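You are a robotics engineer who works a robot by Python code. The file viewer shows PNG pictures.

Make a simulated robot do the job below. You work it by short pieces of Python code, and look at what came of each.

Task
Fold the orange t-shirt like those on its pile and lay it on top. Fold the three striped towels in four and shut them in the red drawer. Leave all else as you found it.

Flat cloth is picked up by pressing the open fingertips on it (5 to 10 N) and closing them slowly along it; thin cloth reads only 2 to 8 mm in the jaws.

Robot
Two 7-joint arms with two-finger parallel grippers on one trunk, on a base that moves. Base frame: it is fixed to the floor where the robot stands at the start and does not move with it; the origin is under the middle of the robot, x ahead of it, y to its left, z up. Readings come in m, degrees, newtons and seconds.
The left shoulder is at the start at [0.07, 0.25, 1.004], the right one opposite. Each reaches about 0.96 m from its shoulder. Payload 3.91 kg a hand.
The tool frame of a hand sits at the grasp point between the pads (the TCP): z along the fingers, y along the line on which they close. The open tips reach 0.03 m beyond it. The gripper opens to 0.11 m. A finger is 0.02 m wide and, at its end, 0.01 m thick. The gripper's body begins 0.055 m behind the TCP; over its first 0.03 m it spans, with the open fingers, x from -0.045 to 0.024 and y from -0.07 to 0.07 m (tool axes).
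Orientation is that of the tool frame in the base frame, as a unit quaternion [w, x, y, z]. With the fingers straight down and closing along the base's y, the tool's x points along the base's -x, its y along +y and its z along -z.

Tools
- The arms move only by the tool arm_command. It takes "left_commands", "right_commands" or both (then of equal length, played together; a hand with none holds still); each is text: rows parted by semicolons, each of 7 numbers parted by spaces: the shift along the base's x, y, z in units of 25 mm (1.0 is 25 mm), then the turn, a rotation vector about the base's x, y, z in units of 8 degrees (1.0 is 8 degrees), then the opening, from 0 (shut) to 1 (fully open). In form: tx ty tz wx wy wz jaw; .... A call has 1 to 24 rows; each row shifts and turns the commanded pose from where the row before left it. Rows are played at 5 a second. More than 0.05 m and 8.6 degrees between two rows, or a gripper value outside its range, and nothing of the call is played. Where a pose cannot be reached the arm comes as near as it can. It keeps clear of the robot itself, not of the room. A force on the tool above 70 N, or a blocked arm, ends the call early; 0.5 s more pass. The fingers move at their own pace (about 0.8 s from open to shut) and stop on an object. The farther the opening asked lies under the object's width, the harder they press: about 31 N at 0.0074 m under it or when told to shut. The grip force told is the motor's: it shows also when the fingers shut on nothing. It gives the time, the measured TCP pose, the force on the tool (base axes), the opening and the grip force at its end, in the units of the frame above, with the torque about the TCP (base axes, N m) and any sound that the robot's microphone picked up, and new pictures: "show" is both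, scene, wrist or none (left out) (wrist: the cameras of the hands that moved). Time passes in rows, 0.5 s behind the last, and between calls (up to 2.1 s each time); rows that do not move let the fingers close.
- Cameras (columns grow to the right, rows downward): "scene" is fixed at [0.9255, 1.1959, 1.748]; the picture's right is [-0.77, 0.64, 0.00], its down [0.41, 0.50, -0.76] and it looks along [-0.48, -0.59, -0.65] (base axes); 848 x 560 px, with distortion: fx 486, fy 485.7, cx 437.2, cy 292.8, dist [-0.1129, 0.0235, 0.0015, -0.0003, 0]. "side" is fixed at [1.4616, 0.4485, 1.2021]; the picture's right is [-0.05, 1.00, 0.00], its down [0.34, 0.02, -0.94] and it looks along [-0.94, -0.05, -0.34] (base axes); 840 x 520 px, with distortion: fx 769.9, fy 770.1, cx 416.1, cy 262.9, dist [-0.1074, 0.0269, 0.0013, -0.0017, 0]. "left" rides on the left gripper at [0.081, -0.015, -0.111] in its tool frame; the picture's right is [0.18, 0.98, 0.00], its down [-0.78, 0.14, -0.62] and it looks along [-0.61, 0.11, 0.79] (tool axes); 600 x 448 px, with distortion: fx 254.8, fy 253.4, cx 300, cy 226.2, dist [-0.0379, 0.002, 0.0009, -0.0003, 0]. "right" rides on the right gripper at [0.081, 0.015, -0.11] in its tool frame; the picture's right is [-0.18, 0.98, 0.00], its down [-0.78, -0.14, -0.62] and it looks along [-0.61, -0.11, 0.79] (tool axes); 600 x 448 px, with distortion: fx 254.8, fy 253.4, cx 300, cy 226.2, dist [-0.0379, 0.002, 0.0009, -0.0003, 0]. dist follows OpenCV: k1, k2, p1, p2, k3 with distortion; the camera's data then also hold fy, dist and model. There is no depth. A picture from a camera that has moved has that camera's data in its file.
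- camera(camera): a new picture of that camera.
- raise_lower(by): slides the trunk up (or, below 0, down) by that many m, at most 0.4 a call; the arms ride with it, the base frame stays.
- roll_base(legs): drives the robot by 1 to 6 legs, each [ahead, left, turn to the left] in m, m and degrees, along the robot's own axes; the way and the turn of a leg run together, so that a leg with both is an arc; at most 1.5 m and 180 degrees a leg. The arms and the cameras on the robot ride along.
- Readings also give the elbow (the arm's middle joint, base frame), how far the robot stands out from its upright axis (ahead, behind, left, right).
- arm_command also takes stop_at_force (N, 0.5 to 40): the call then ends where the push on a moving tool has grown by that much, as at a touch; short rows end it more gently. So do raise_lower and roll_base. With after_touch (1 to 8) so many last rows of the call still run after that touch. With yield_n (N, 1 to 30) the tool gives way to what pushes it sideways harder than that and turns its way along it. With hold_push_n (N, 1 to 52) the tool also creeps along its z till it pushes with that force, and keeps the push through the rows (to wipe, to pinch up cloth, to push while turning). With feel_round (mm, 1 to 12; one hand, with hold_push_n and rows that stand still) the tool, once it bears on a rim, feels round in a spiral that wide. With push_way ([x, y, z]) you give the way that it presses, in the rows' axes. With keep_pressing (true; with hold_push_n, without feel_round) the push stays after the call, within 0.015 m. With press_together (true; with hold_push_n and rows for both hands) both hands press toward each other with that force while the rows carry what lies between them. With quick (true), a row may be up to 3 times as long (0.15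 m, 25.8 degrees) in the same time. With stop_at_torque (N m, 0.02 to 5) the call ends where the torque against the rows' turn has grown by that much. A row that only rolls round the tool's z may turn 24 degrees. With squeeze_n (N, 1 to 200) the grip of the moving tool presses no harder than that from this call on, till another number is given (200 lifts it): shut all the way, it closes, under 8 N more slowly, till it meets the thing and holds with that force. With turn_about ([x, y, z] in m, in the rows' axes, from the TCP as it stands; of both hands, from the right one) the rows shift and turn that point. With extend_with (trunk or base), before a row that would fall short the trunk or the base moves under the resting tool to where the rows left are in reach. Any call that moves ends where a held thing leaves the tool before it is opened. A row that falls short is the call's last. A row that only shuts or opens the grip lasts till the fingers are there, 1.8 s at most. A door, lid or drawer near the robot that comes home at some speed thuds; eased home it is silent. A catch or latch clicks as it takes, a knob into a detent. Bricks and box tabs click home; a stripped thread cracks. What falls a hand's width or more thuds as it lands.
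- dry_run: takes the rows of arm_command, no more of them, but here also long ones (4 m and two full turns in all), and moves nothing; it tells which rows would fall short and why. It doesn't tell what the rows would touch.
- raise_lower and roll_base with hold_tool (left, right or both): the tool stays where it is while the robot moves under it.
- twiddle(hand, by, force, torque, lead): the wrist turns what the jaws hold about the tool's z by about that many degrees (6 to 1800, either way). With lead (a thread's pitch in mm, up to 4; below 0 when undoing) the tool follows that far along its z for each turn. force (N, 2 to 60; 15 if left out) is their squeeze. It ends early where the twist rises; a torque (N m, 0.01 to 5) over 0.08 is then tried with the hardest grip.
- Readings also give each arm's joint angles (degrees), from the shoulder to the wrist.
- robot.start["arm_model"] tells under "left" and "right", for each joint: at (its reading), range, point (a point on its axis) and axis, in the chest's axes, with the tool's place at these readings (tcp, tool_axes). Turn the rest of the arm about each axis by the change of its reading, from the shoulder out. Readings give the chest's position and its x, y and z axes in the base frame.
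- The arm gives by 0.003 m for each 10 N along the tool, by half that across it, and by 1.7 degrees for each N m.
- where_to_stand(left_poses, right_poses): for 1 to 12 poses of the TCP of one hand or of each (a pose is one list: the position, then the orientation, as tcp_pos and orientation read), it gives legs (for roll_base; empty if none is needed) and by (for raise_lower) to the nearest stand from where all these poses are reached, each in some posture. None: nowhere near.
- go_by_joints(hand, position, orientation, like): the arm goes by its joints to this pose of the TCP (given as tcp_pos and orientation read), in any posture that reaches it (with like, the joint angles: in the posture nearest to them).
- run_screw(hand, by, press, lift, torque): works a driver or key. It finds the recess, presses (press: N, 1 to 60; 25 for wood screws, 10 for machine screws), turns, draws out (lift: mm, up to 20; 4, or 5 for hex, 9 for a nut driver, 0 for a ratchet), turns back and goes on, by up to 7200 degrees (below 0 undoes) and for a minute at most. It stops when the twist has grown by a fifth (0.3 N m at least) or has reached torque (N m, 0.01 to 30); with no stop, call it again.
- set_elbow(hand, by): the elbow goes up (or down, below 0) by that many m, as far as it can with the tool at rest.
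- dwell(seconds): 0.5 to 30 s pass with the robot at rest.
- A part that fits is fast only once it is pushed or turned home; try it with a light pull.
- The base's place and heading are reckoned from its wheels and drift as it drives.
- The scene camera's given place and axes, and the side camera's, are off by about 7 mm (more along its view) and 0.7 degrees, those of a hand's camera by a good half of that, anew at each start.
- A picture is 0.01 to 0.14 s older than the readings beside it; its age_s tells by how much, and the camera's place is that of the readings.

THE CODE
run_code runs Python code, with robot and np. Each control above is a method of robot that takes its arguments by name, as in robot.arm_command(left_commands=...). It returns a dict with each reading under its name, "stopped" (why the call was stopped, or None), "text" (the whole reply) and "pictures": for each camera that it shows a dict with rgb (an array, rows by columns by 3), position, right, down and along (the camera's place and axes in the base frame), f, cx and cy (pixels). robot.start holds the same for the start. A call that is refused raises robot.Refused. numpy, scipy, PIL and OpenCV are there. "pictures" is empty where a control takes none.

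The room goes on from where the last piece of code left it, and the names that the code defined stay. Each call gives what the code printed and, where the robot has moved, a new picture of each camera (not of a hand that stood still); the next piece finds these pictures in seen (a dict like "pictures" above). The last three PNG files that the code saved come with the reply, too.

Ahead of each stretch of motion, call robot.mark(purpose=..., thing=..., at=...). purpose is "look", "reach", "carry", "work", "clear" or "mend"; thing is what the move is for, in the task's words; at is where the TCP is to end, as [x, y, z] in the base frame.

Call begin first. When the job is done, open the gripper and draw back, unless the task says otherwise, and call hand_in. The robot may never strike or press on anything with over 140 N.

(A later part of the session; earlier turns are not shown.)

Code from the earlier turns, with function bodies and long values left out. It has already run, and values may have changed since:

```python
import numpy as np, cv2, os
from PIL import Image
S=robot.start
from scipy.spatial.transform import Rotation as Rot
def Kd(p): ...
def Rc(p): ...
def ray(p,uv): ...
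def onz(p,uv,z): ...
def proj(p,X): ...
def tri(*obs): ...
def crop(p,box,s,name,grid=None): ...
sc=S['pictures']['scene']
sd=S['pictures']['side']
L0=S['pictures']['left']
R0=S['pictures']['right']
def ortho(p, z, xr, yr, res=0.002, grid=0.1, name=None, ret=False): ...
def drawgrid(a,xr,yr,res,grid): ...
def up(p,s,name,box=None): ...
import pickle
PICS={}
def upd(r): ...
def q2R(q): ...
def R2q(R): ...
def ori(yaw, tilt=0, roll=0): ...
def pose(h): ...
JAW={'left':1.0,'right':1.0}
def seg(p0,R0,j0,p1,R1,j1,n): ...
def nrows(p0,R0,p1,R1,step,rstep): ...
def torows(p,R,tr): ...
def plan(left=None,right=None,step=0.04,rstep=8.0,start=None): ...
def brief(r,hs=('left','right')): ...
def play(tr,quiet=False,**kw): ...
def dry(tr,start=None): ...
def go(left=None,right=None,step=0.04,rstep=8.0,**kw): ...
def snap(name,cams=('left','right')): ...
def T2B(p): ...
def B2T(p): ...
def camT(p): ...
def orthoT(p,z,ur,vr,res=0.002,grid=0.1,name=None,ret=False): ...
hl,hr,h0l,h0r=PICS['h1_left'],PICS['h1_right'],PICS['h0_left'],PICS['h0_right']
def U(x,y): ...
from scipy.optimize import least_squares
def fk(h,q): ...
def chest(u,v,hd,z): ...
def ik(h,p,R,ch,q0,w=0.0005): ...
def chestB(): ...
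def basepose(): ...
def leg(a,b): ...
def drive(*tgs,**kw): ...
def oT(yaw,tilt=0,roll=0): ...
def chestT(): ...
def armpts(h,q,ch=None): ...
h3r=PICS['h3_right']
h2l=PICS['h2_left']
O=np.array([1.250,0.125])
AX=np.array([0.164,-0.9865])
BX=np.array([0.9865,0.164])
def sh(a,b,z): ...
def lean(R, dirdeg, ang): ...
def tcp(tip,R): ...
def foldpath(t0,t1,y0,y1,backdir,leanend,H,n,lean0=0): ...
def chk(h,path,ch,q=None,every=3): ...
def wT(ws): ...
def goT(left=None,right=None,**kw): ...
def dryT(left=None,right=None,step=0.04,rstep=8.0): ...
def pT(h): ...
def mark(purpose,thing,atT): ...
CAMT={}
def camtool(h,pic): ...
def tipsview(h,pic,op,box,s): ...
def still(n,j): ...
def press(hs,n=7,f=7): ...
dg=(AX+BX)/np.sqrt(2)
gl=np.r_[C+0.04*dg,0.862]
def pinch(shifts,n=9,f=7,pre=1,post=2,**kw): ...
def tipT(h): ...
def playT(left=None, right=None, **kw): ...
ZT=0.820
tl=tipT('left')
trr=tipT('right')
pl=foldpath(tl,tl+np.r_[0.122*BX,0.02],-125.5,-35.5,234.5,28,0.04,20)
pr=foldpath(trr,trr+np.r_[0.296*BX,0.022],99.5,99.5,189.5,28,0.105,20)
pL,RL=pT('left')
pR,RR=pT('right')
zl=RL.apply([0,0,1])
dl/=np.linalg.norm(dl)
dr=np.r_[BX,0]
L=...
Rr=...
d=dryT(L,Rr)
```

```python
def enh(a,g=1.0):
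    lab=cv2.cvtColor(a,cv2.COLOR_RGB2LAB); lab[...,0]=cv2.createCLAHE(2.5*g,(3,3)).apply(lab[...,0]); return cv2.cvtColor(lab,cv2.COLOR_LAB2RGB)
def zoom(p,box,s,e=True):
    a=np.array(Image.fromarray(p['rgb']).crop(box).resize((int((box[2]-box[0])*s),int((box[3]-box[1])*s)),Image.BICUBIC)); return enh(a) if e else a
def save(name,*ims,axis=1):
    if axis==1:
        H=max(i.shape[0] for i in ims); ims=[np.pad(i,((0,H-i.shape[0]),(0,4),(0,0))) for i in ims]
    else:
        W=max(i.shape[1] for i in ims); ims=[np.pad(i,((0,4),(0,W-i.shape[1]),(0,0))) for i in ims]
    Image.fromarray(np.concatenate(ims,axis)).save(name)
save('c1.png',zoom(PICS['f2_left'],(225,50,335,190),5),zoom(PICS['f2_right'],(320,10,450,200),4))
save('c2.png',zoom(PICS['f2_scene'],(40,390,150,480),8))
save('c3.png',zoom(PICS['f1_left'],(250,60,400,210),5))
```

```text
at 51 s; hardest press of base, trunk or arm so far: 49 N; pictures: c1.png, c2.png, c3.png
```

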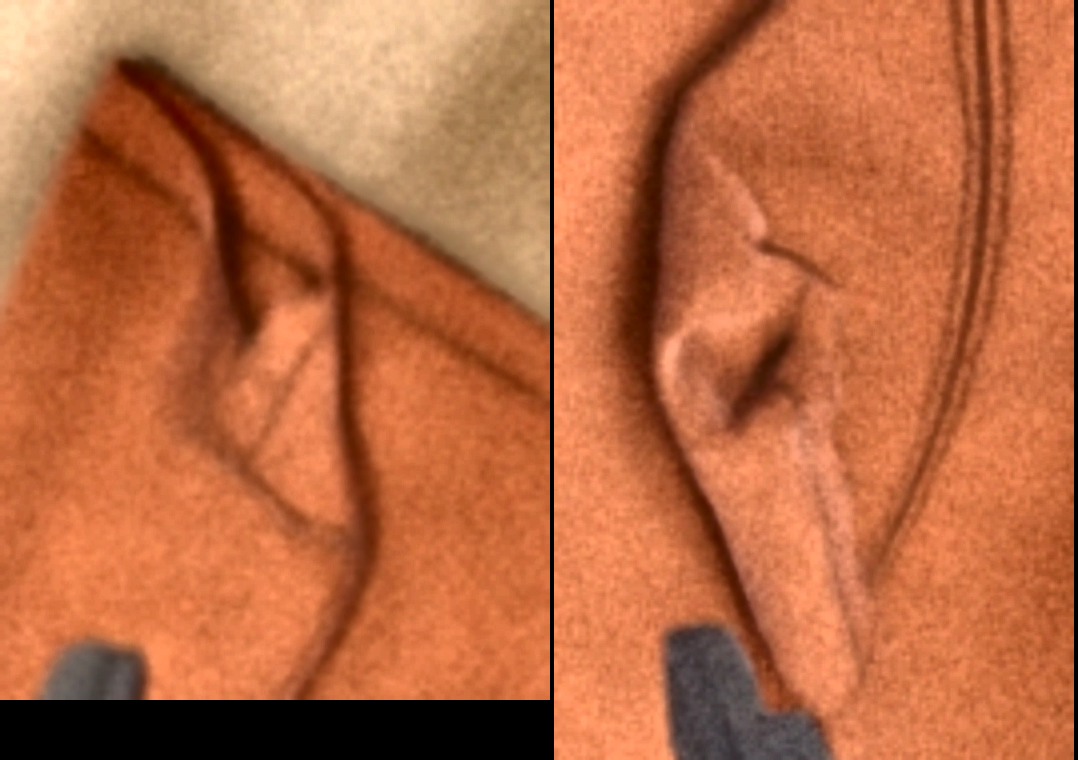

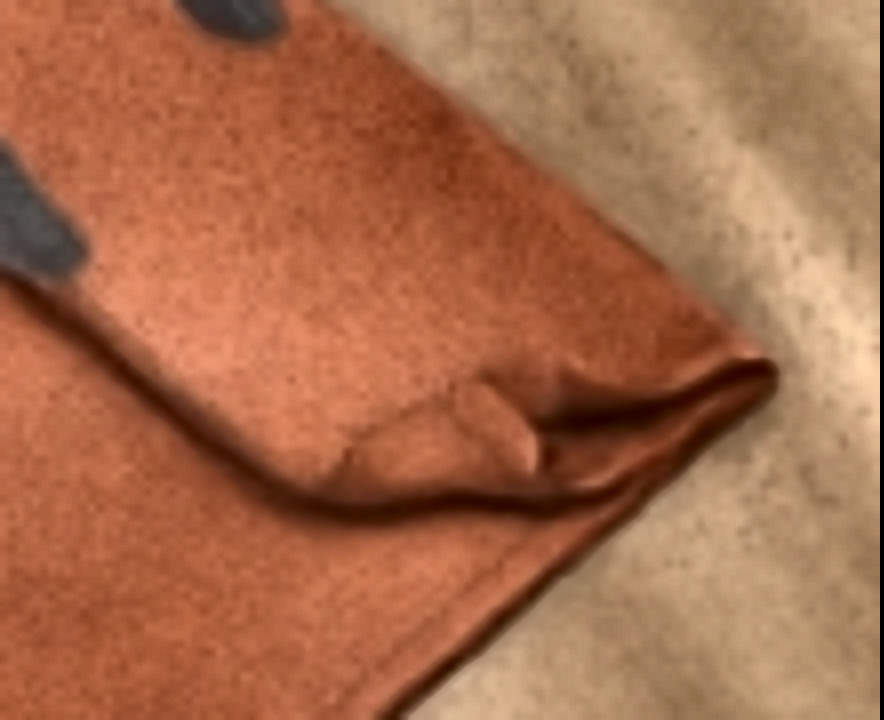

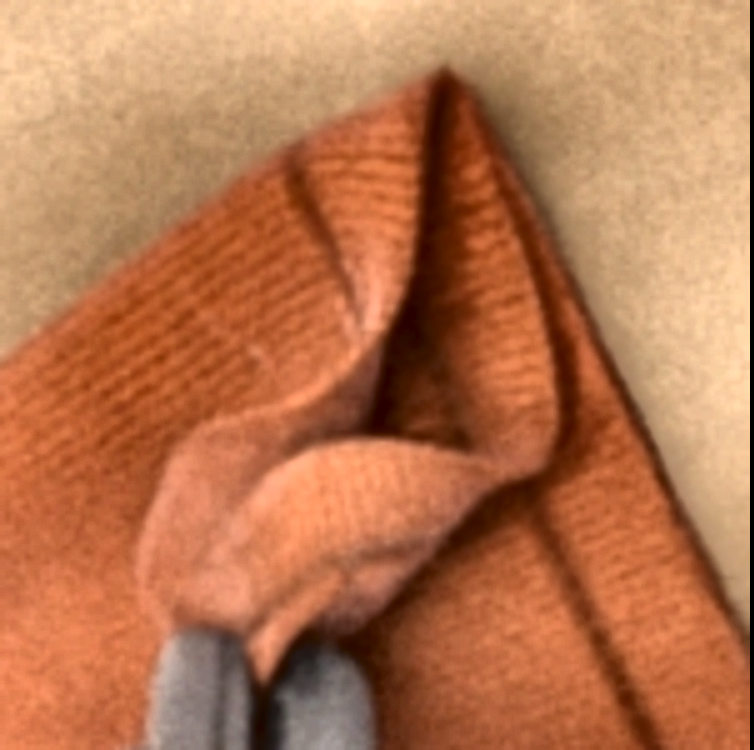

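```python
def screw(p,uv):
    g=cv2.GaussianBlur(p['rgb'].astype(np.float32).mean(2),(0,0),1.3); u,v=map(int,uv); w=g[v-3:v+4,u-3:u+4]; j,i=np.unravel_index(w.argmin(),w.shape); u+=i-3; v+=j-3
    f=lambda a,b,c:(a-c)/(2*(a-2*b+c))
    return np.array([u+f(g[v,u-1],g[v,u],g[v,u+1]),v+f(g[v-1,u],g[v,u],g[v+1,u])])
SCR={'left':[screw(L0,x) for x in[(156,285),(229,294),(394,311),(453,318)]],'right':[screw(R0,x) for x in[(142,299),(204,292),(374,271),(450,262)]]}
print(SCR)
for h,pic in(('left',L0),('right',R0)):
    p=np.array(S[h+'_tcp_pos']);R=q2R(S[h+'_orientation']);q=dict(pic);q['position']=R.inv().apply(pic['position']-p)
    for k in('right','down','along'): q[k]=R.inv().apply(pic[k])
    CAMT[h]=q; print(q['position'])
def corr(p,x):
    # x: shift and turn in the camera's own axes
    q=dict(p); M=Rc(p); q['position']=np.array(p['position'])+M@x[:3]; M=M@Rot.from_rotvec(x[3:]).as_matrix()
    q['right'],q['down'],q['along']=M.T; return q
def Z5(x,y,row): return (180+x/5-.5,145+(y-425*row)/5-.5)
TIP={'left':[((.01,-.025,.03),Z5(409,182,0)),((.01,.025,.03),Z5(814,248,0)),((-.01,.025,.03),Z5(779,373,0)),((.01,-.055,.03),Z5(161,571,1)),((-.01,-.055,.03),Z5(168,700,1)),((.01,.055,.03),Z5(1044,712,1)),((-.01,.055,.03),Z5(992,826,1))],
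     'right':[((.01,-.03,.03),Z5(340,195,0)),((-.01,-.03,.03),Z5(385,318,0)),((.01,-.055,.03),Z5(157,653,1)),((-.01,-.055,.03),Z5(207,772,1)),((.01,.055,.03),Z5(1049,504,1)),((-.01,.055,.03),Z5(1045,647,1))]}
h4l,h4r,f2l,f2r=PICS['h4_left'],PICS['h4_right'],PICS['f2_left'],PICS['f2_right']
V={'hl':(hl,'left',0),'hr':(hr,'right',0),'h0l':(h0l,'left',0),'h2l':(h2l,'left',1),'h3r':(h3r,'right',1),'h4l':(h4l,'left',2),'h4r':(h4r,'right',2),'f2l':(f2l,'left',2),'f2r':(f2r,'right',2),'sc':(sc,'scene',0),'sd':(sd,'side',0)}
OBS={'A':{'hl':U(626,679),'hr':U(329,739),'h2l':(359,50),'h4l':(255.5,157.5),'sc':(179.5,400.5),'sd':(235,482)},
 'B':{'hl':U(611,505),'h2l':(334,244),'f2l':(472,209)},
 'C':{'hl':U(487,675),'hr':U(163,806),'h2l':(474,56),'sd':(470,447)},
 'D':{'hl':U(574,466),'hr':U(296,523),'h2l':(354,280),'f2l':(592,218),'h3r':(590,231)},
 'E':{'h3r':(409,43),'h2l':(124,51),'hl':U(897,685),'hr':U(603,630),'h4r':(259,245)},
 'F':{'h3r':(419,6),'h2l':(125,19),'h4r':(302,251),'hl':U(896,713),'hr':U(603,655),'sc':(106.5,328.5)},
 'G':{'h2l':(207,254),'f2r':(189,219),'hr':U(502,492)},
 'N':{'h3r':(291,174),'h2l':(38,141),'hr':U(688,529),'hl':U(984,616)}}
names=list(OBS); ci={'left':0,'right':1,'scene':2,'side':3}
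def standcorr(p,s):
    q=dict(p); R=Rot.from_rotvec([0,0,s[2]]); c=np.array([0.7,-0.06,0]); q['position']=R.apply(p['position']-c)+c+[s[0],s[1],0]
    for k in('right','down','along'): q[k]=R.apply(p[k])
    return q
def resid(x):
    cx=x[:24].reshape(4,6); st=np.vstack([x[24:30].reshape(2,3),np.zeros(3)]); sx=x[30:34]; P=x[34:].reshape(-1,3); r=[]
    r+=list((cx/np.array([[.003]*3+[.006]*3]*2+[[.006]*3+[.009]*3]*2)).ravel()); r+=list((st[:2]/np.array([[.008,.008,.008],[.004,.004,.004]])).ravel())
    for h in('left','right'):
        c=corr(CAMT[h],cx[ci[h]])
        for y,uv in zip((-sx[2],-sx[3],sx[3],sx[2]),SCR[h]): r+=list((proj(c,[sx[0],y,sx[1]])-uv)/0.7)
        for X,uv in TIP[h]: r+=list((proj(c,X)-uv)/1.5)
    for n,X in zip(names,P):
        r.append((X[2]-(0.820 if n in'CD' else 0.8225))/0.002)
        for v,uv in OBS[n].items():
            p,c,s=V[v]; q=standcorr(corr(p,cx[ci[c]]),st[s]); dist=np.linalg.norm(X-q['position'])
            r+=list((proj(q,X)-uv)/np.hypot(1.0,0.002/dist*q['f']))
    return np.array(r)
x0=np.r_[np.zeros(30),0.024,-0.06,0.05,0.028,np.concatenate([onz(V[list(OBS[n])[0]][0],list(OBS[n].values())[0],0.82) for n in names])]
sol=least_squares(resid,x0,loss='soft_l1',x_scale=0.005); x=sol.x
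CX={c:x[6*i:6*i+6] for c,i in ci.items()}
for c in CX: print(c,(CX[c][:3]*1000).round(1),np.degrees(CX[c][3:]).round(2))
print(x[24:34],np.sqrt(np.mean(resid(x)**2)),np.abs(resid(x)).max())
for n,X in zip(names,x[34:].reshape(-1,3)): print(n,B2T(X))
```

```text
{'left': [array([155.3563, 283.3988]), array([228.5892, 292.4373]), array([392.9161, 309.8636]), array([452.8469, 315.7943])], 'right': [array([141.8979, 297.1446]), array([203.1258, 290.6827]), array([373.1187, 270.5567]), array([449.7795, 261.1571])]}
[ 0.08   -0.0157 -0.1109]
[ 0.081   0.0141 -0.1112]
left [ 1.8 -5.8 -0.7] [ 0.11 -0.35 -0.06]
right [0.8 1.4 2.7] [ 0.21  0.07 -0.05]
scene [ 0.9 -1.3  1.9] [ 0.09  0.23 -0.29]
side [-2.2  2.4  0.2] [-0.17 -0.24 -0.06]
[ 0.0102  0.0015 -0.0031 -0.0005 -0.0015  0.0001  0.0227 -0.0621  0.0455
  0.025 ] 0.6502164448083897 4.285016959155271
A [0.9995 0.0797 0.822 ]
B [1.4791 0.162  0.8225]
C [0.9675 0.2791 0.8178]
D [1.6492 0.284  0.8211]
E [ 1.0675 -0.3252  0.8229]
F [ 1.0189 -0.3121  0.8216]
G [ 1.598  -0.2145  0.8236]
N [ 1.2802 -0.5732  0.8219]
at 51 s; hardest press of base, trunk or arm so far: 49 N; pictures: none, as the robot has not moved
```

```python
def snap(name,cams=('left','right')):
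    for c in cams:
        PICS[name+'_'+c]=corr(robot.camera(camera=c)['pictures'][c],CX[c])
    pickle.dump(PICS,open('pics.pkl','wb'))
snap('f2',('left','right','scene'))
def PT(p,uv,z=0.823): return B2T(onz(p,uv,z))
def ab(X): d=np.array(X)[:2]-O; return np.array([d@AX,d@BX])
fl,fr=PICS['f2_left'],PICS['f2_right']
for n,p,uv in[('fold hem',fl,(249,62)),('fold mid',fl,(171,260)),('far hem',fl,(472,209)),('far side',fl,(392,266)),('fold r1',fr,(501,0)),('fold r2',fr,(453,238)),('G',fr,(189,219)),('armpit far',fr,(213,206)),('seam top',fr,(163,14)),('tip',fr,(99,158))]:
    X=PT(p,uv); print(n,X,ab(X))
```

```text
fold hem [1.12   0.1011 0.823 ] [ 0.0023 -0.1322]
fold mid [ 1.1792 -0.2415  0.823 ] [ 0.35   -0.1299]
far hem [1.4792 0.1612 0.823 ] [0.0019 0.2321]
far side [1.4886 0.0049 0.823 ] [0.1576 0.2157]
fold r1 [ 1.218  -0.4802  0.823 ] [ 0.5918 -0.1308]
fold r2 [ 1.1589 -0.1672  0.823 ] [ 0.2733 -0.1378]
G [ 1.5983 -0.2125  0.823 ] [0.3901 0.2883]
armpit far [ 1.5541 -0.2369  0.823 ] [0.4069 0.2406]
seam top [ 1.5558 -0.4701  0.823 ] [0.6372 0.2041]
tip [ 1.6954 -0.3185  0.823 ] [0.5106 0.3667]
at 51 s; hardest press of base, trunk or arm so far: 49 N; pictures: none, as the robot has not moved
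```

```python
dg2=(AX-BX)/np.sqrt(2); C2=np.array([1.479,0.161])
gl=np.r_[C2+0.028*dg2,0.90]; gr=sh(0.50,0.305,0.90)
pl=foldpath(np.r_[C2+0.048*dg2,.823],np.r_[C2+0.048*dg2-0.122*BX,.84],-35.5,-125.5,-35.5,28,0.04,20)
pr=foldpath(sh(.5,.285,.823),sh(.5,-0.010,.843),99.5,99.5,9.5,28,0.105,20)
ch=chest(0.845,-0.2,0,1.17)
chk('left',[(gl,ori(-35.5))]+pl,ch,every=5);chk('right',[(gr,ori(99.5))]+pr,ch,every=5)
mark('reach','orange t-shirt',gr)
drive((0.845,-0.2,0))
r=upd(robot.raise_lower(by=-0.10)); brief(r)
L=[(gl,ori(-35.5),0.04/0.11)]; Rr=[(gr,ori(99.5),0.04/0.11)]
d=dryT(L,Rr)
if 'every row' in d['text']:
    goT(L,Rr)
    snap('h5')
    save('c1.png',orthoT(PICS['h5_left'],.823,(1.38,1.6),(0.02,0.24),0.0004,0.02),orthoT(PICS['h5_right'],.823,(1.5,1.72),(-0.44,-0.2),0.0004,0.02))
```

```text
left 0 [1.463 0.138 0.9  ] err 0.0 0.0 [ 76.  53. -83.  93.  82. -87.   4.] [1.17 0.36 1.11]
  left 5 [1.433 0.119 0.884] err 0.0 0.0 [ 75.  54. -84.  99.  80. -85. -13.] [1.16 0.36 1.11]
  left 10 [1.39  0.113 0.901] err 0.0 0.0 [ 76.  60. -85. 109.  81. -83. -31.] [1.13 0.39 1.12]
  left 15 [1.341 0.11  0.895] err 0.0 0.0 [ 73.  71. -87. 123.  73. -66. -48.] [1.06 0.42 1.13]
  left 20 [1.319 0.11  0.866] err 0.0 0.0 [ 68.  77. -90. 128.  61. -50. -67.] [1.02 0.44 1.13]
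  right 0 [ 1.633 -0.318  0.9  ] err 0.0 0.0 [ 84.  10. -91.  42.  88. -84. -67.] [ 1.31 -0.5   1.13]
  right 5 [ 1.571 -0.329  0.93 ] err 0.0 0.0 [ 86.  21. -91.  66.  87. -87. -55.] [ 1.29 -0.57  1.14]
  right 10 [ 1.466 -0.346  0.968] err 0.0 0.0 [ 91.  35. -93.  95.  88. -86. -39.] [ 1.26 -0.66  1.17]
  right 15 [ 1.356 -0.364  0.943] err 0.0 0.0 [ 87.  47. -95. 124.  69. -79. -20.] [ 1.2  -0.73  1.16]
  right 20 [ 1.308 -0.372  0.869] err 0.0 0.0 [ 75.  52. -99. 134.  40. -76.  -9.] [ 1.17 -0.75  1.1 ]
legs [[0.1304, -0.0027, -0.3]] stopped None now [ 0.846 -0.204 -0.4  ]
t=54.6 stopped=None
  left: p=[1.2934, 0.3407, 0.931] F=[0.3, 0.2, 0.2] open=0.0602 grip=0.1 elbow=[1.023, 0.5991, 1.1209] q=[74.6, 61.6, -79.7, 120.4, 82.0, -90.4, -1.7]
  right: p=[1.595, -0.0693, 0.9409] F=[0.0, -0.2, 0.1] open=0.06 grip=0.1 elbow=[1.371, -0.3688, 1.1571] q=[87.7, 28.5, -92.1, 74.1, 89.0, -86.2, -53.9]
every row is in reach
t=56.0 stopped=None
  left: p=[1.4078, 0.4167, 0.8998] F=[0.0, 0.0, 0.3] open=0.0401 grip=0.1 elbow=[1.07, 0.5759, 1.107] q=[74.1, 53.9, -79.5, 94.3, 80.2, -88.1, 4.4]
  right: p=[1.6634, 0.0008, 0.9001] F=[-0.3, -0.1, 0.0] open=0.0399 grip=0.0 elbow=[1.382, -0.244, 1.1308] q=[84.1, 10.5, -91.2, 43.8, 87.5, -83.9, -66.1]
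  err left [-0.0009 -0.0005 -0.0002] 0.2
  err right [-0.0002 -0.0013  0.0001] 0.1
at 56 s; hardest press of base, trunk or arm so far: 49 N; pictures: scene, right, left, side, c1.png
```

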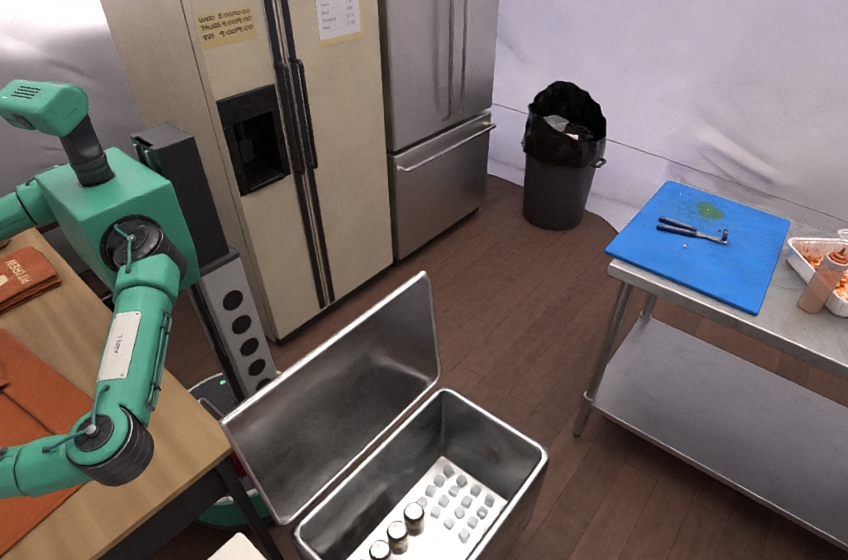

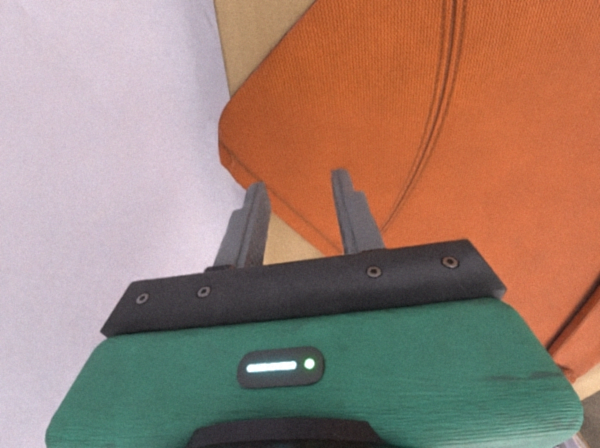

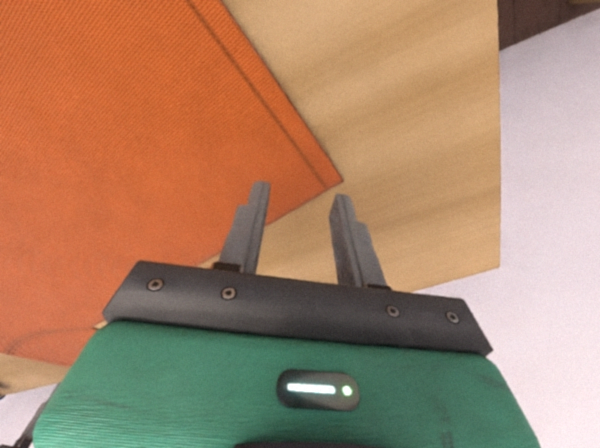

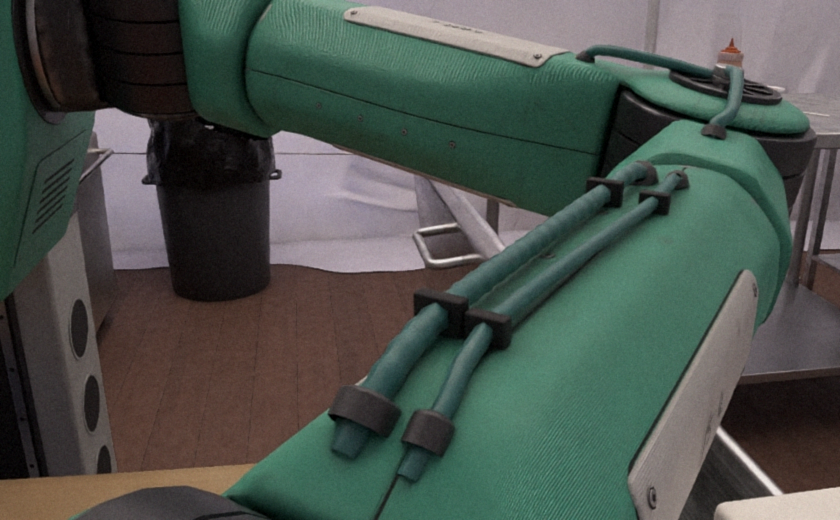

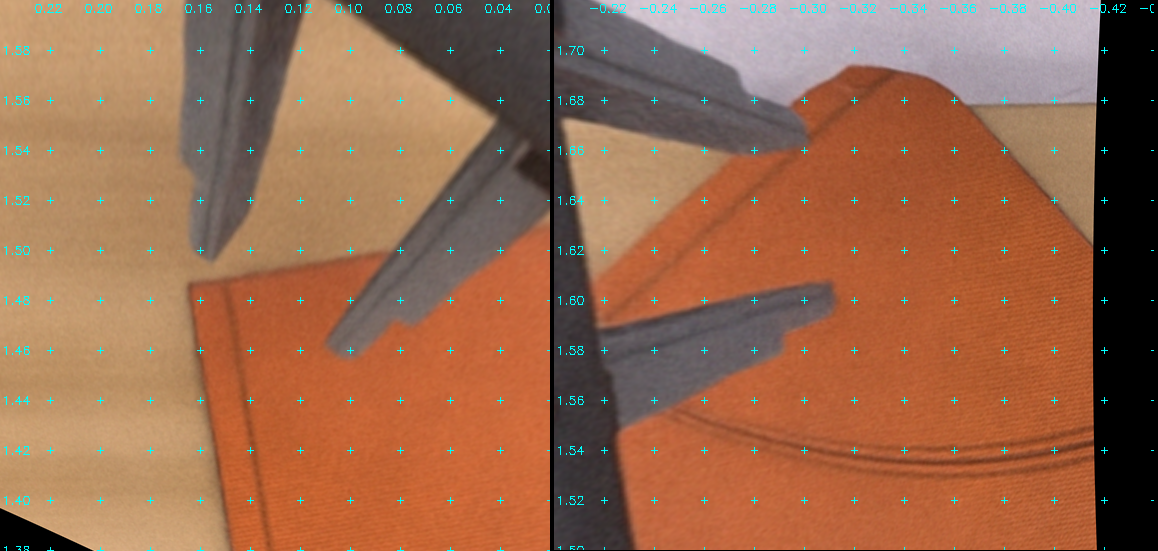

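```python
C2=np.array([1.487,0.165])
gl=np.r_[C2+0.027*dg2,0.858]; gr=np.array([1.642,-0.326,0.858])
mark('reach','orange t-shirt',gr)
goT([(gl,ori(-35.5))],[(gr,ori(99.5))],step=0.02)
r=pinch({'left':0.02*dg2,'right':-0.02*BX},n=7,pre=5)
snap('p3')
save('c1.png',zoom(PICS['p3_left'],(200,90,400,290),3),zoom(PICS['p3_right'],(200,90,400,290),3))
```

```text
t=57.7 stopped=None
  left: p=[1.4169, 0.4246, 0.8572] F=[0.0, 0.4, -0.1] open=0.0401 grip=0.2 elbow=[1.078, 0.5678, 1.0891] q=[70.7, 51.7, -80.3, 89.1, 78.1, -84.3, 1.7]
  right: p=[1.671, -0.0015, 0.8634] F=[-23.4, -4.8, 13.7] open=0.0399 grip=0.0 elbow=[1.3791, -0.242, 1.1101] q=[81.0, 10.0, -91.5, 42.0, 84.4, -78.2, -66.8]
  err left [ 0.0007  0.001  -0.0008] 0.1
  err right [-0.003   0.0023  0.0054] 3.7
t=60.7 stopped=None
  left: p=[1.4108, 0.407, 0.8495] F=[2.0, 1.0, 6.8] open=0.0032 grip=30.5 elbow=[1.0759, 0.5679, 1.084] q=[69.6, 51.9, -80.1, 92.2, 77.2, -83.7, 4.6]
  right: p=[1.6562, -0.0098, 0.8545] F=[0.9, 1.0, 6.5] open=0.0 grip=24.2 elbow=[1.379, -0.2539, 1.105] q=[80.2, 11.8, -90.8, 45.2, 84.9, -81.1, -65.9]
  T left [1.4628 0.1278 0.8495]
  T right [ 1.6233 -0.3285  0.8545]
at 61 s; hardest press of base, trunk or arm so far: 49 N; pictures: scene, right, left, side, c1.png
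```

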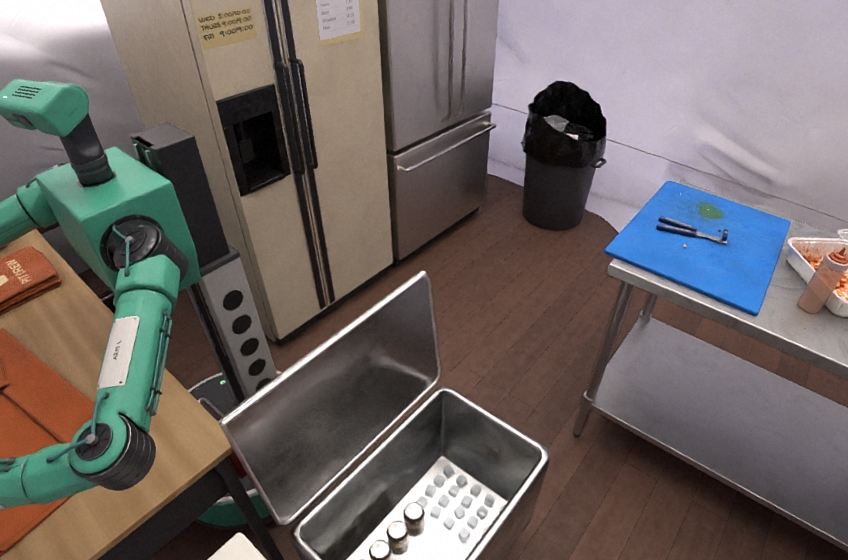

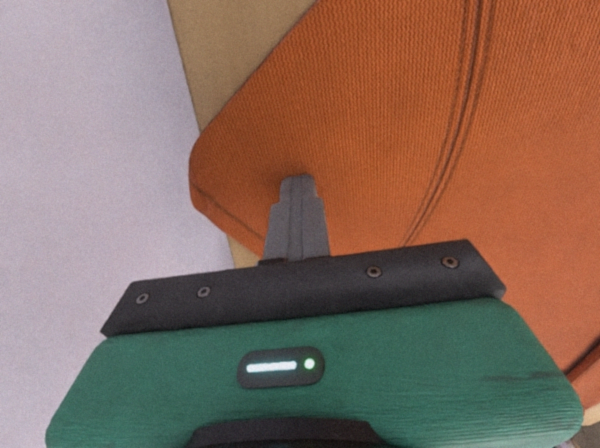

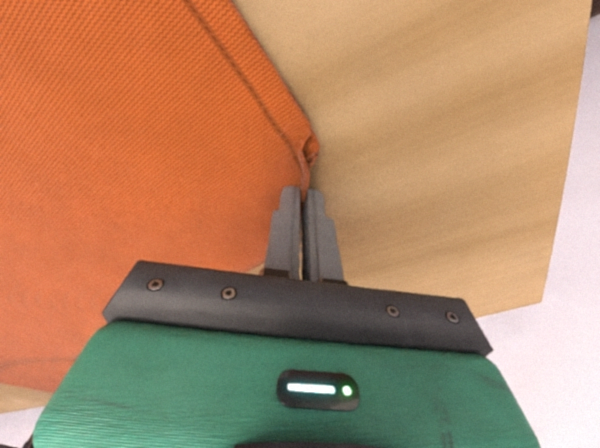

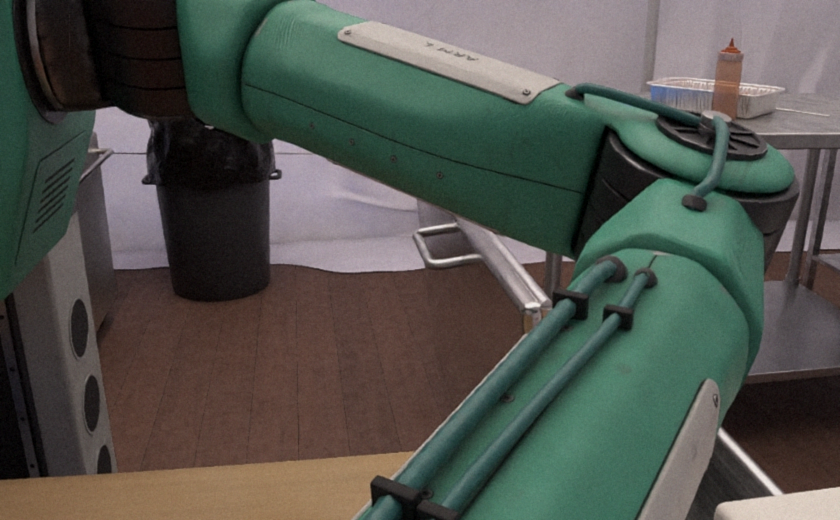

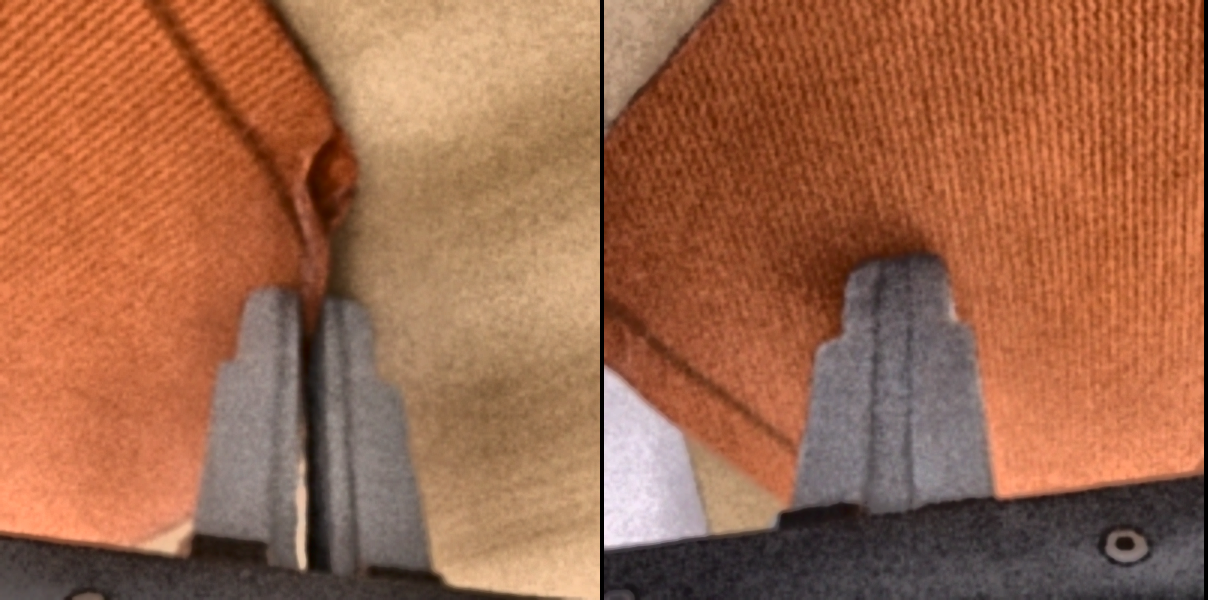

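```python
mark('mend','orange t-shirt',[1.598,-0.331,0.853])
goT(right=[([1.622,-0.328,0.864],ori(99.5),0.0),([1.622,-0.328,0.866],None,0.25),([1.622,-0.328,0.864],None,0.05/0.11),([1.622,-0.328,0.858],None,None)])
r=pinch({'right':-0.025*BX},n=8,pre=5)
snap('p4')
save('c1.png',zoom(PICS['p4_left'],(200,90,400,290),3),zoom(PICS['p4_right'],(200,90,400,290),3))
```

```text
t=61.9 stopped=None
  right: p=[1.6539, -0.0097, 0.8549] F=[0.5, -0.4, 1.9] open=0.0502 grip=0.0 elbow=[1.379, -0.257, 1.1049] q=[80.1, 12.2, -90.5, 46.3, 84.5, -81.3, -65.2]
  err right [-0.0009 -0.0001 -0.0031] 0.2
t=65.1 stopped=None
  right: p=[1.6315, -0.0178, 0.8545] F=[1.6, 0.6, 6.5] open=0.0034 grip=30.8 elbow=[1.3779, -0.288, 1.103] q=[79.7, 16.6, -90.3, 55.5, 83.5, -81.4, -60.3]
  T right [ 1.5976 -0.3316  0.8545]
at 65 s; hardest press of base, trunk or arm so far: 49 N; pictures: scene, right, side, c1.png
```

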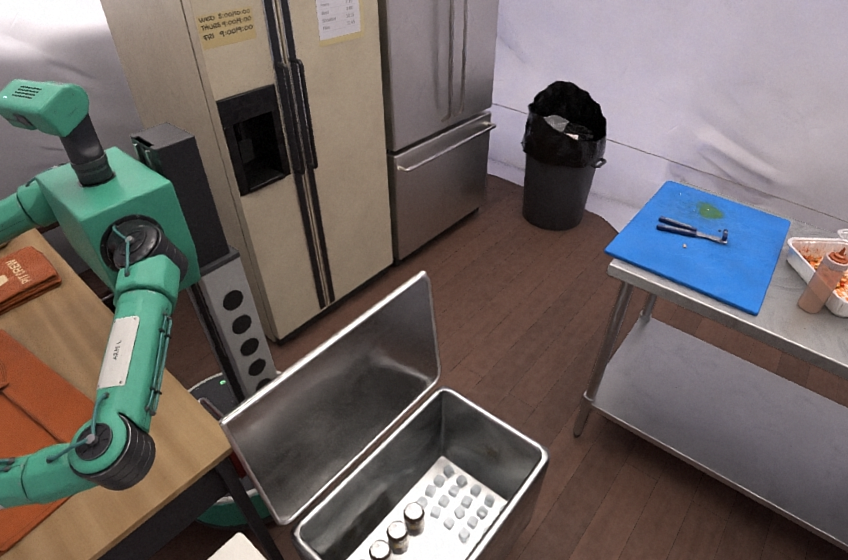

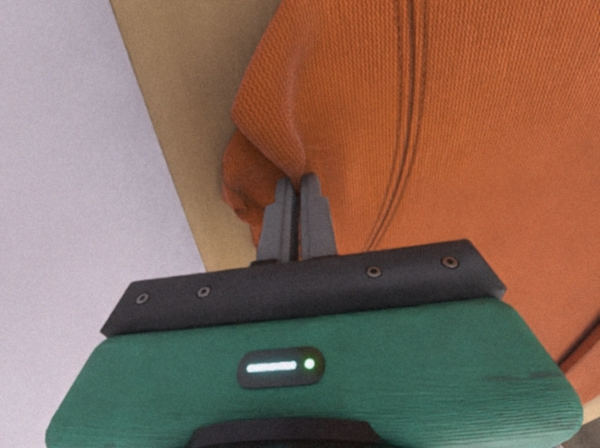

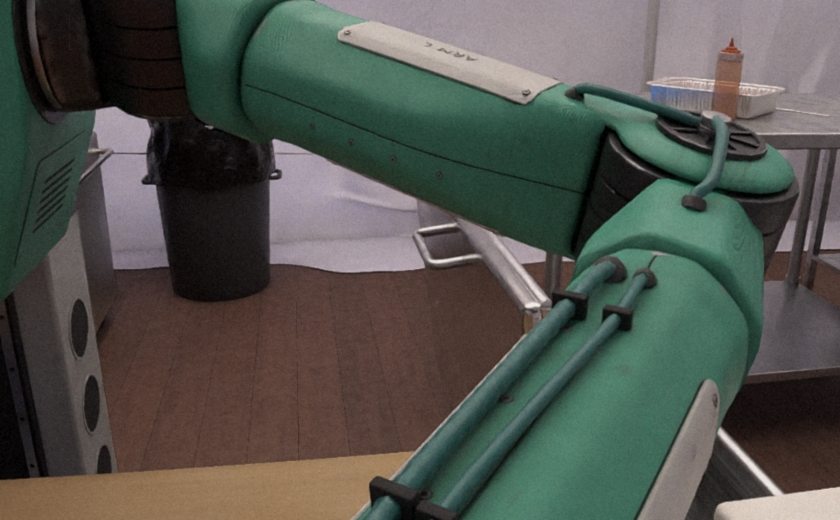

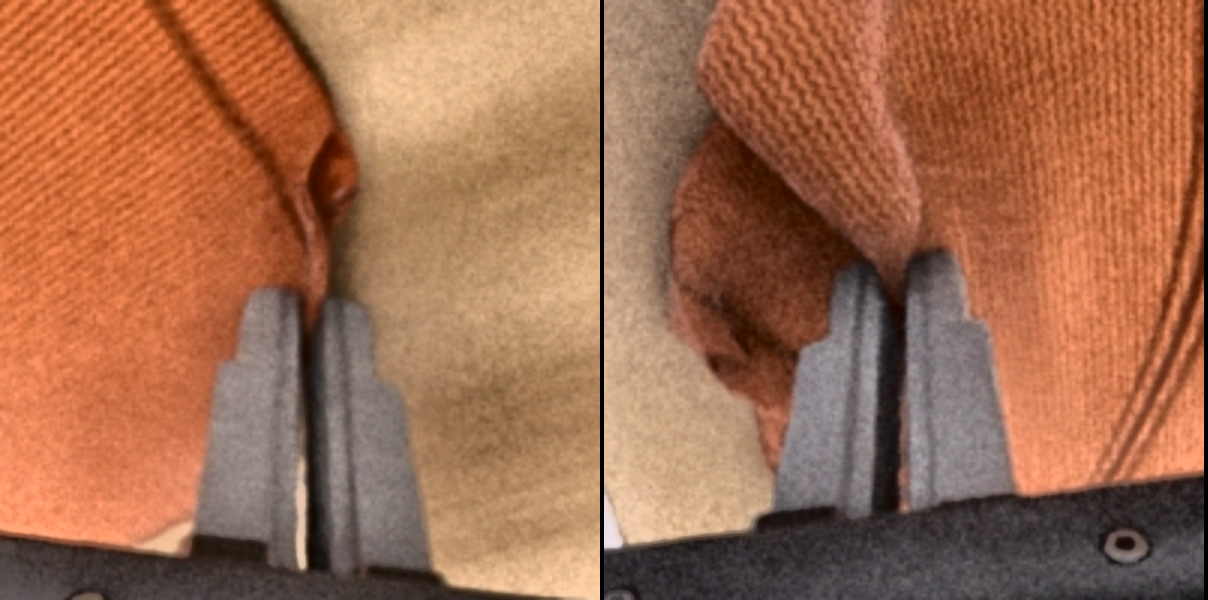

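```python
OFF={'left':np.zeros(3),'right':np.zeros(3)}
def play(tr,quiet=False,**kw):
    rows={}
    for h in tr:
        p,R=pose(h); rows[h]=torows(p+OFF[h],R,tr[h]); OFF[h]=np.zeros(3)
    N=len(next(iter(rows.values()))); nc=int(np.ceil(N/24)); per=int(np.ceil(N/nc))
    for i in range(0,N,per):
        r=upd(robot.arm_command(**{h+'_commands':'; '.join(rows[h][i:i+per]) for h in rows},**kw))
        for h in tr: JAW[h]=tr[h][min(i+per,N)-1][2]
        if r['stopped']: print('STOP',r['stopped']); break
    if not quiet:
        print('t',r['clock'],'chest z',r['chest position'][2],[l for l in r['text'].split('\n') if any(w in l for w in('sound','heard','short','leant','left the'))])
        for h in tr:
            p,R=pose(h); print(f"  {h} T={B2T(p)} err={(p-tr[h][-1][0]).round(4)} {np.degrees((R*tr[h][-1][1].inv()).magnitude()):.1f}deg F={r[h+'_contact_force']} open={r[h+'_opening']} elbowT={B2T(r[h+'_elbow']).round(2)} q={np.round(r[h+'_joint angles'])}")
    return r
_pinch=pinch
def pinch(shifts,**kw):
    r=_pinch(shifts,**kw)
    for h in shifts: OFF[h]=np.array([0,0,-0.0004*max(0,r[h+'_contact_force'][2])])
    return r
OFF['left'][2]=-.0027; OFF['right'][2]=-.0027
tl=tipT('left'); trr=tipT('right')
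pl=foldpath(tl,tl+np.r_[-0.120*BX,0.016],-35.5,-125.5,-35.5,35,0.04,20)
pr=foldpath(trr,trr+np.r_[-0.249*BX,0.026],99.5,99.5,9.5,35,0.095,20)
mark('work','orange t-shirt',pr[-1][0])
d=dryT(pl,pr,0.048,8.4)
if 'every row' in d['text']:
    playT(pl,pr)
    snap('f3',('left','right','scene'))
    orthoT(PICS['f3_left'],ZT+.005,(1.0,1.6),(-0.7,0.35),0.001,0.05,'c2.png')
    orthoT(PICS['f3_right'],ZT+.005,(1.0,1.6),(-0.7,0.35),0.001,0.05,'c3.png')
```

```text
every row is in reach
t 70.3 chest z 1.1733 []
  left T=[1.3279 0.1168 0.8606] err=[-0.0023 -0.0014  0.0005] 0.5deg F=[-0.2, 1.5, -0.2] open=0.0032 elbowT=[1.   0.44 1.13] q=[ 58.  80. -83. 127.  56. -41. -67.]
  right T=[ 1.334  -0.3764  0.8739] err=[-0.0008 -0.0013 -0.0012] 0.3deg F=[0.4, 0.5, 0.3] open=0.0032 elbowT=[ 1.16 -0.76  1.09] q=[ 71.  52. -96. 133.  32. -74. -10.]
at 70 s; hardest press of base, trunk or arm so far: 49 N; pictures: scene, right, left, side, c2.png, c3.png
```

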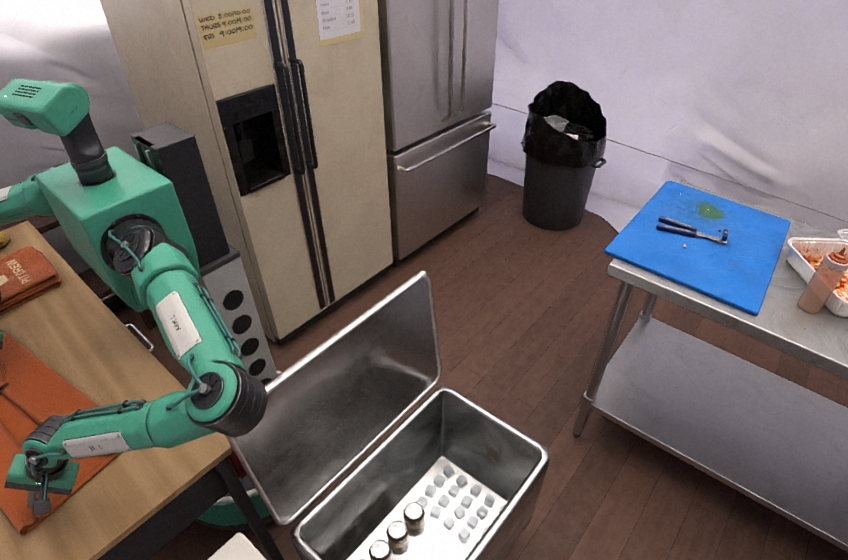

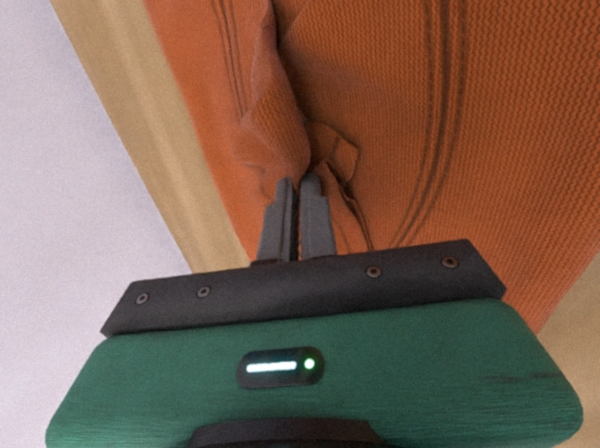

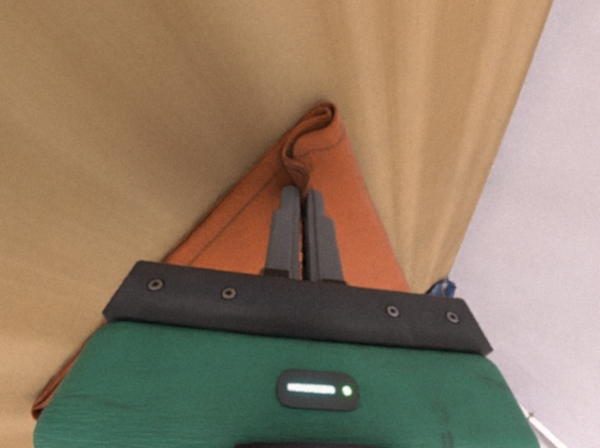

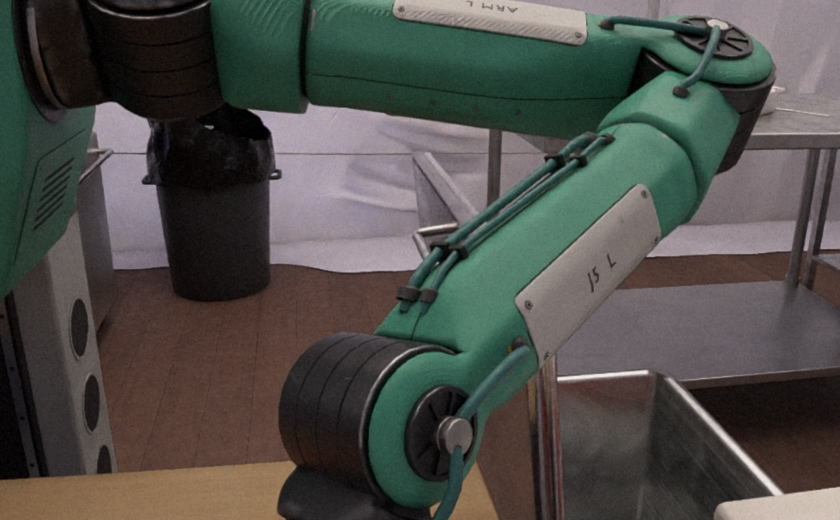

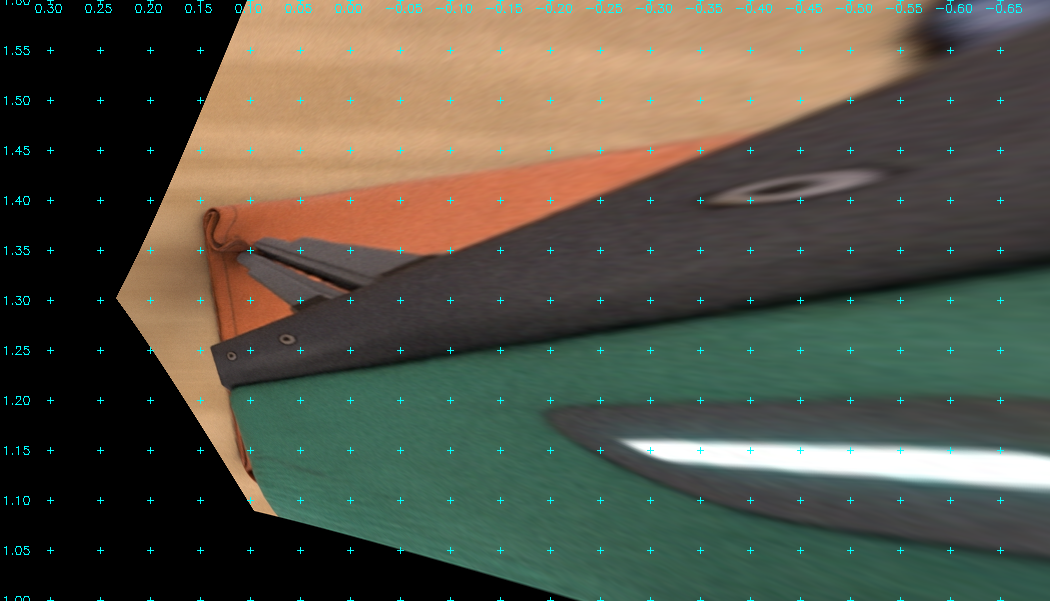

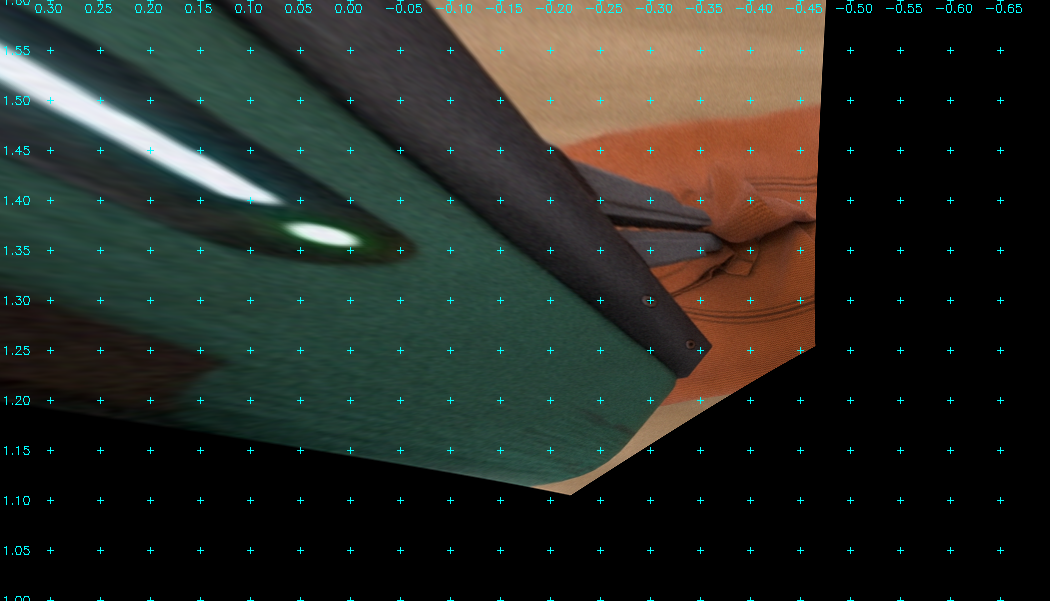

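```python
def relpath(h,rise=0.014,op=0.4,fw=0.025):
    p,R=pT(h); z=R.apply([0,0,1]); d=-z.copy(); d[2]=0; d/=np.linalg.norm(d)
    return [(p+d*fw*.3+[0,0,rise*.3],R,op*.38),(p+d*fw*.7+[0,0,rise*.65],R,op*.8),(p+d*fw+[0,0,rise],R,op),(p+d*(fw+.015)+[0,0,rise+.028],R,op)]
mark('clear','orange t-shirt',[1.33,-0.3,1.05])
L=relpath('left',op=0.3,fw=0.02)+[([1.25,0.13,1.0],ori(-100),0.45)]
Rr=relpath('right')+[([1.36,-0.33,1.06],ori(90),0.45)]
d=dryT(L,Rr)
if 'every row' in d['text']:
    goT(L,Rr)
    snap('f4',('left','right','scene'))
    orthoT(PICS['f4_left'],ZT+.006,(1.0,1.6),(-0.7,0.35),0.001,0.05,'c2.png')
    orthoT(PICS['f4_right'],ZT+.006,(1.0,1.6),(-0.7,0.35),0.001,0.05,'c3.png')
```

```text
every row is in reach
t 73.5 chest z 1.1707 []
  left T=[1.2508 0.13   0.9991] err=[ 0.0008  0.0002 -0.0009] 0.4deg F=[0.3, 0.2, 0.3] open=0.0493 elbowT=[1.03 0.43 1.15] q=[ 78.  76. -73. 134.  91. -96. -42.]
  right T=[ 1.3613 -0.33    1.0584] err=[ 0.0013  0.0003 -0.0016] 0.3deg F=[-0.5, 0.7, 0.3] open=0.0498 elbowT=[ 1.24 -0.68  1.19] q=[ 93.  37. -81. 112.  96. -99. -15.]
at 74 s; hardest press of base, trunk or arm so far: 49 N; pictures: scene, right, left, side, c2.png, c3.png
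```

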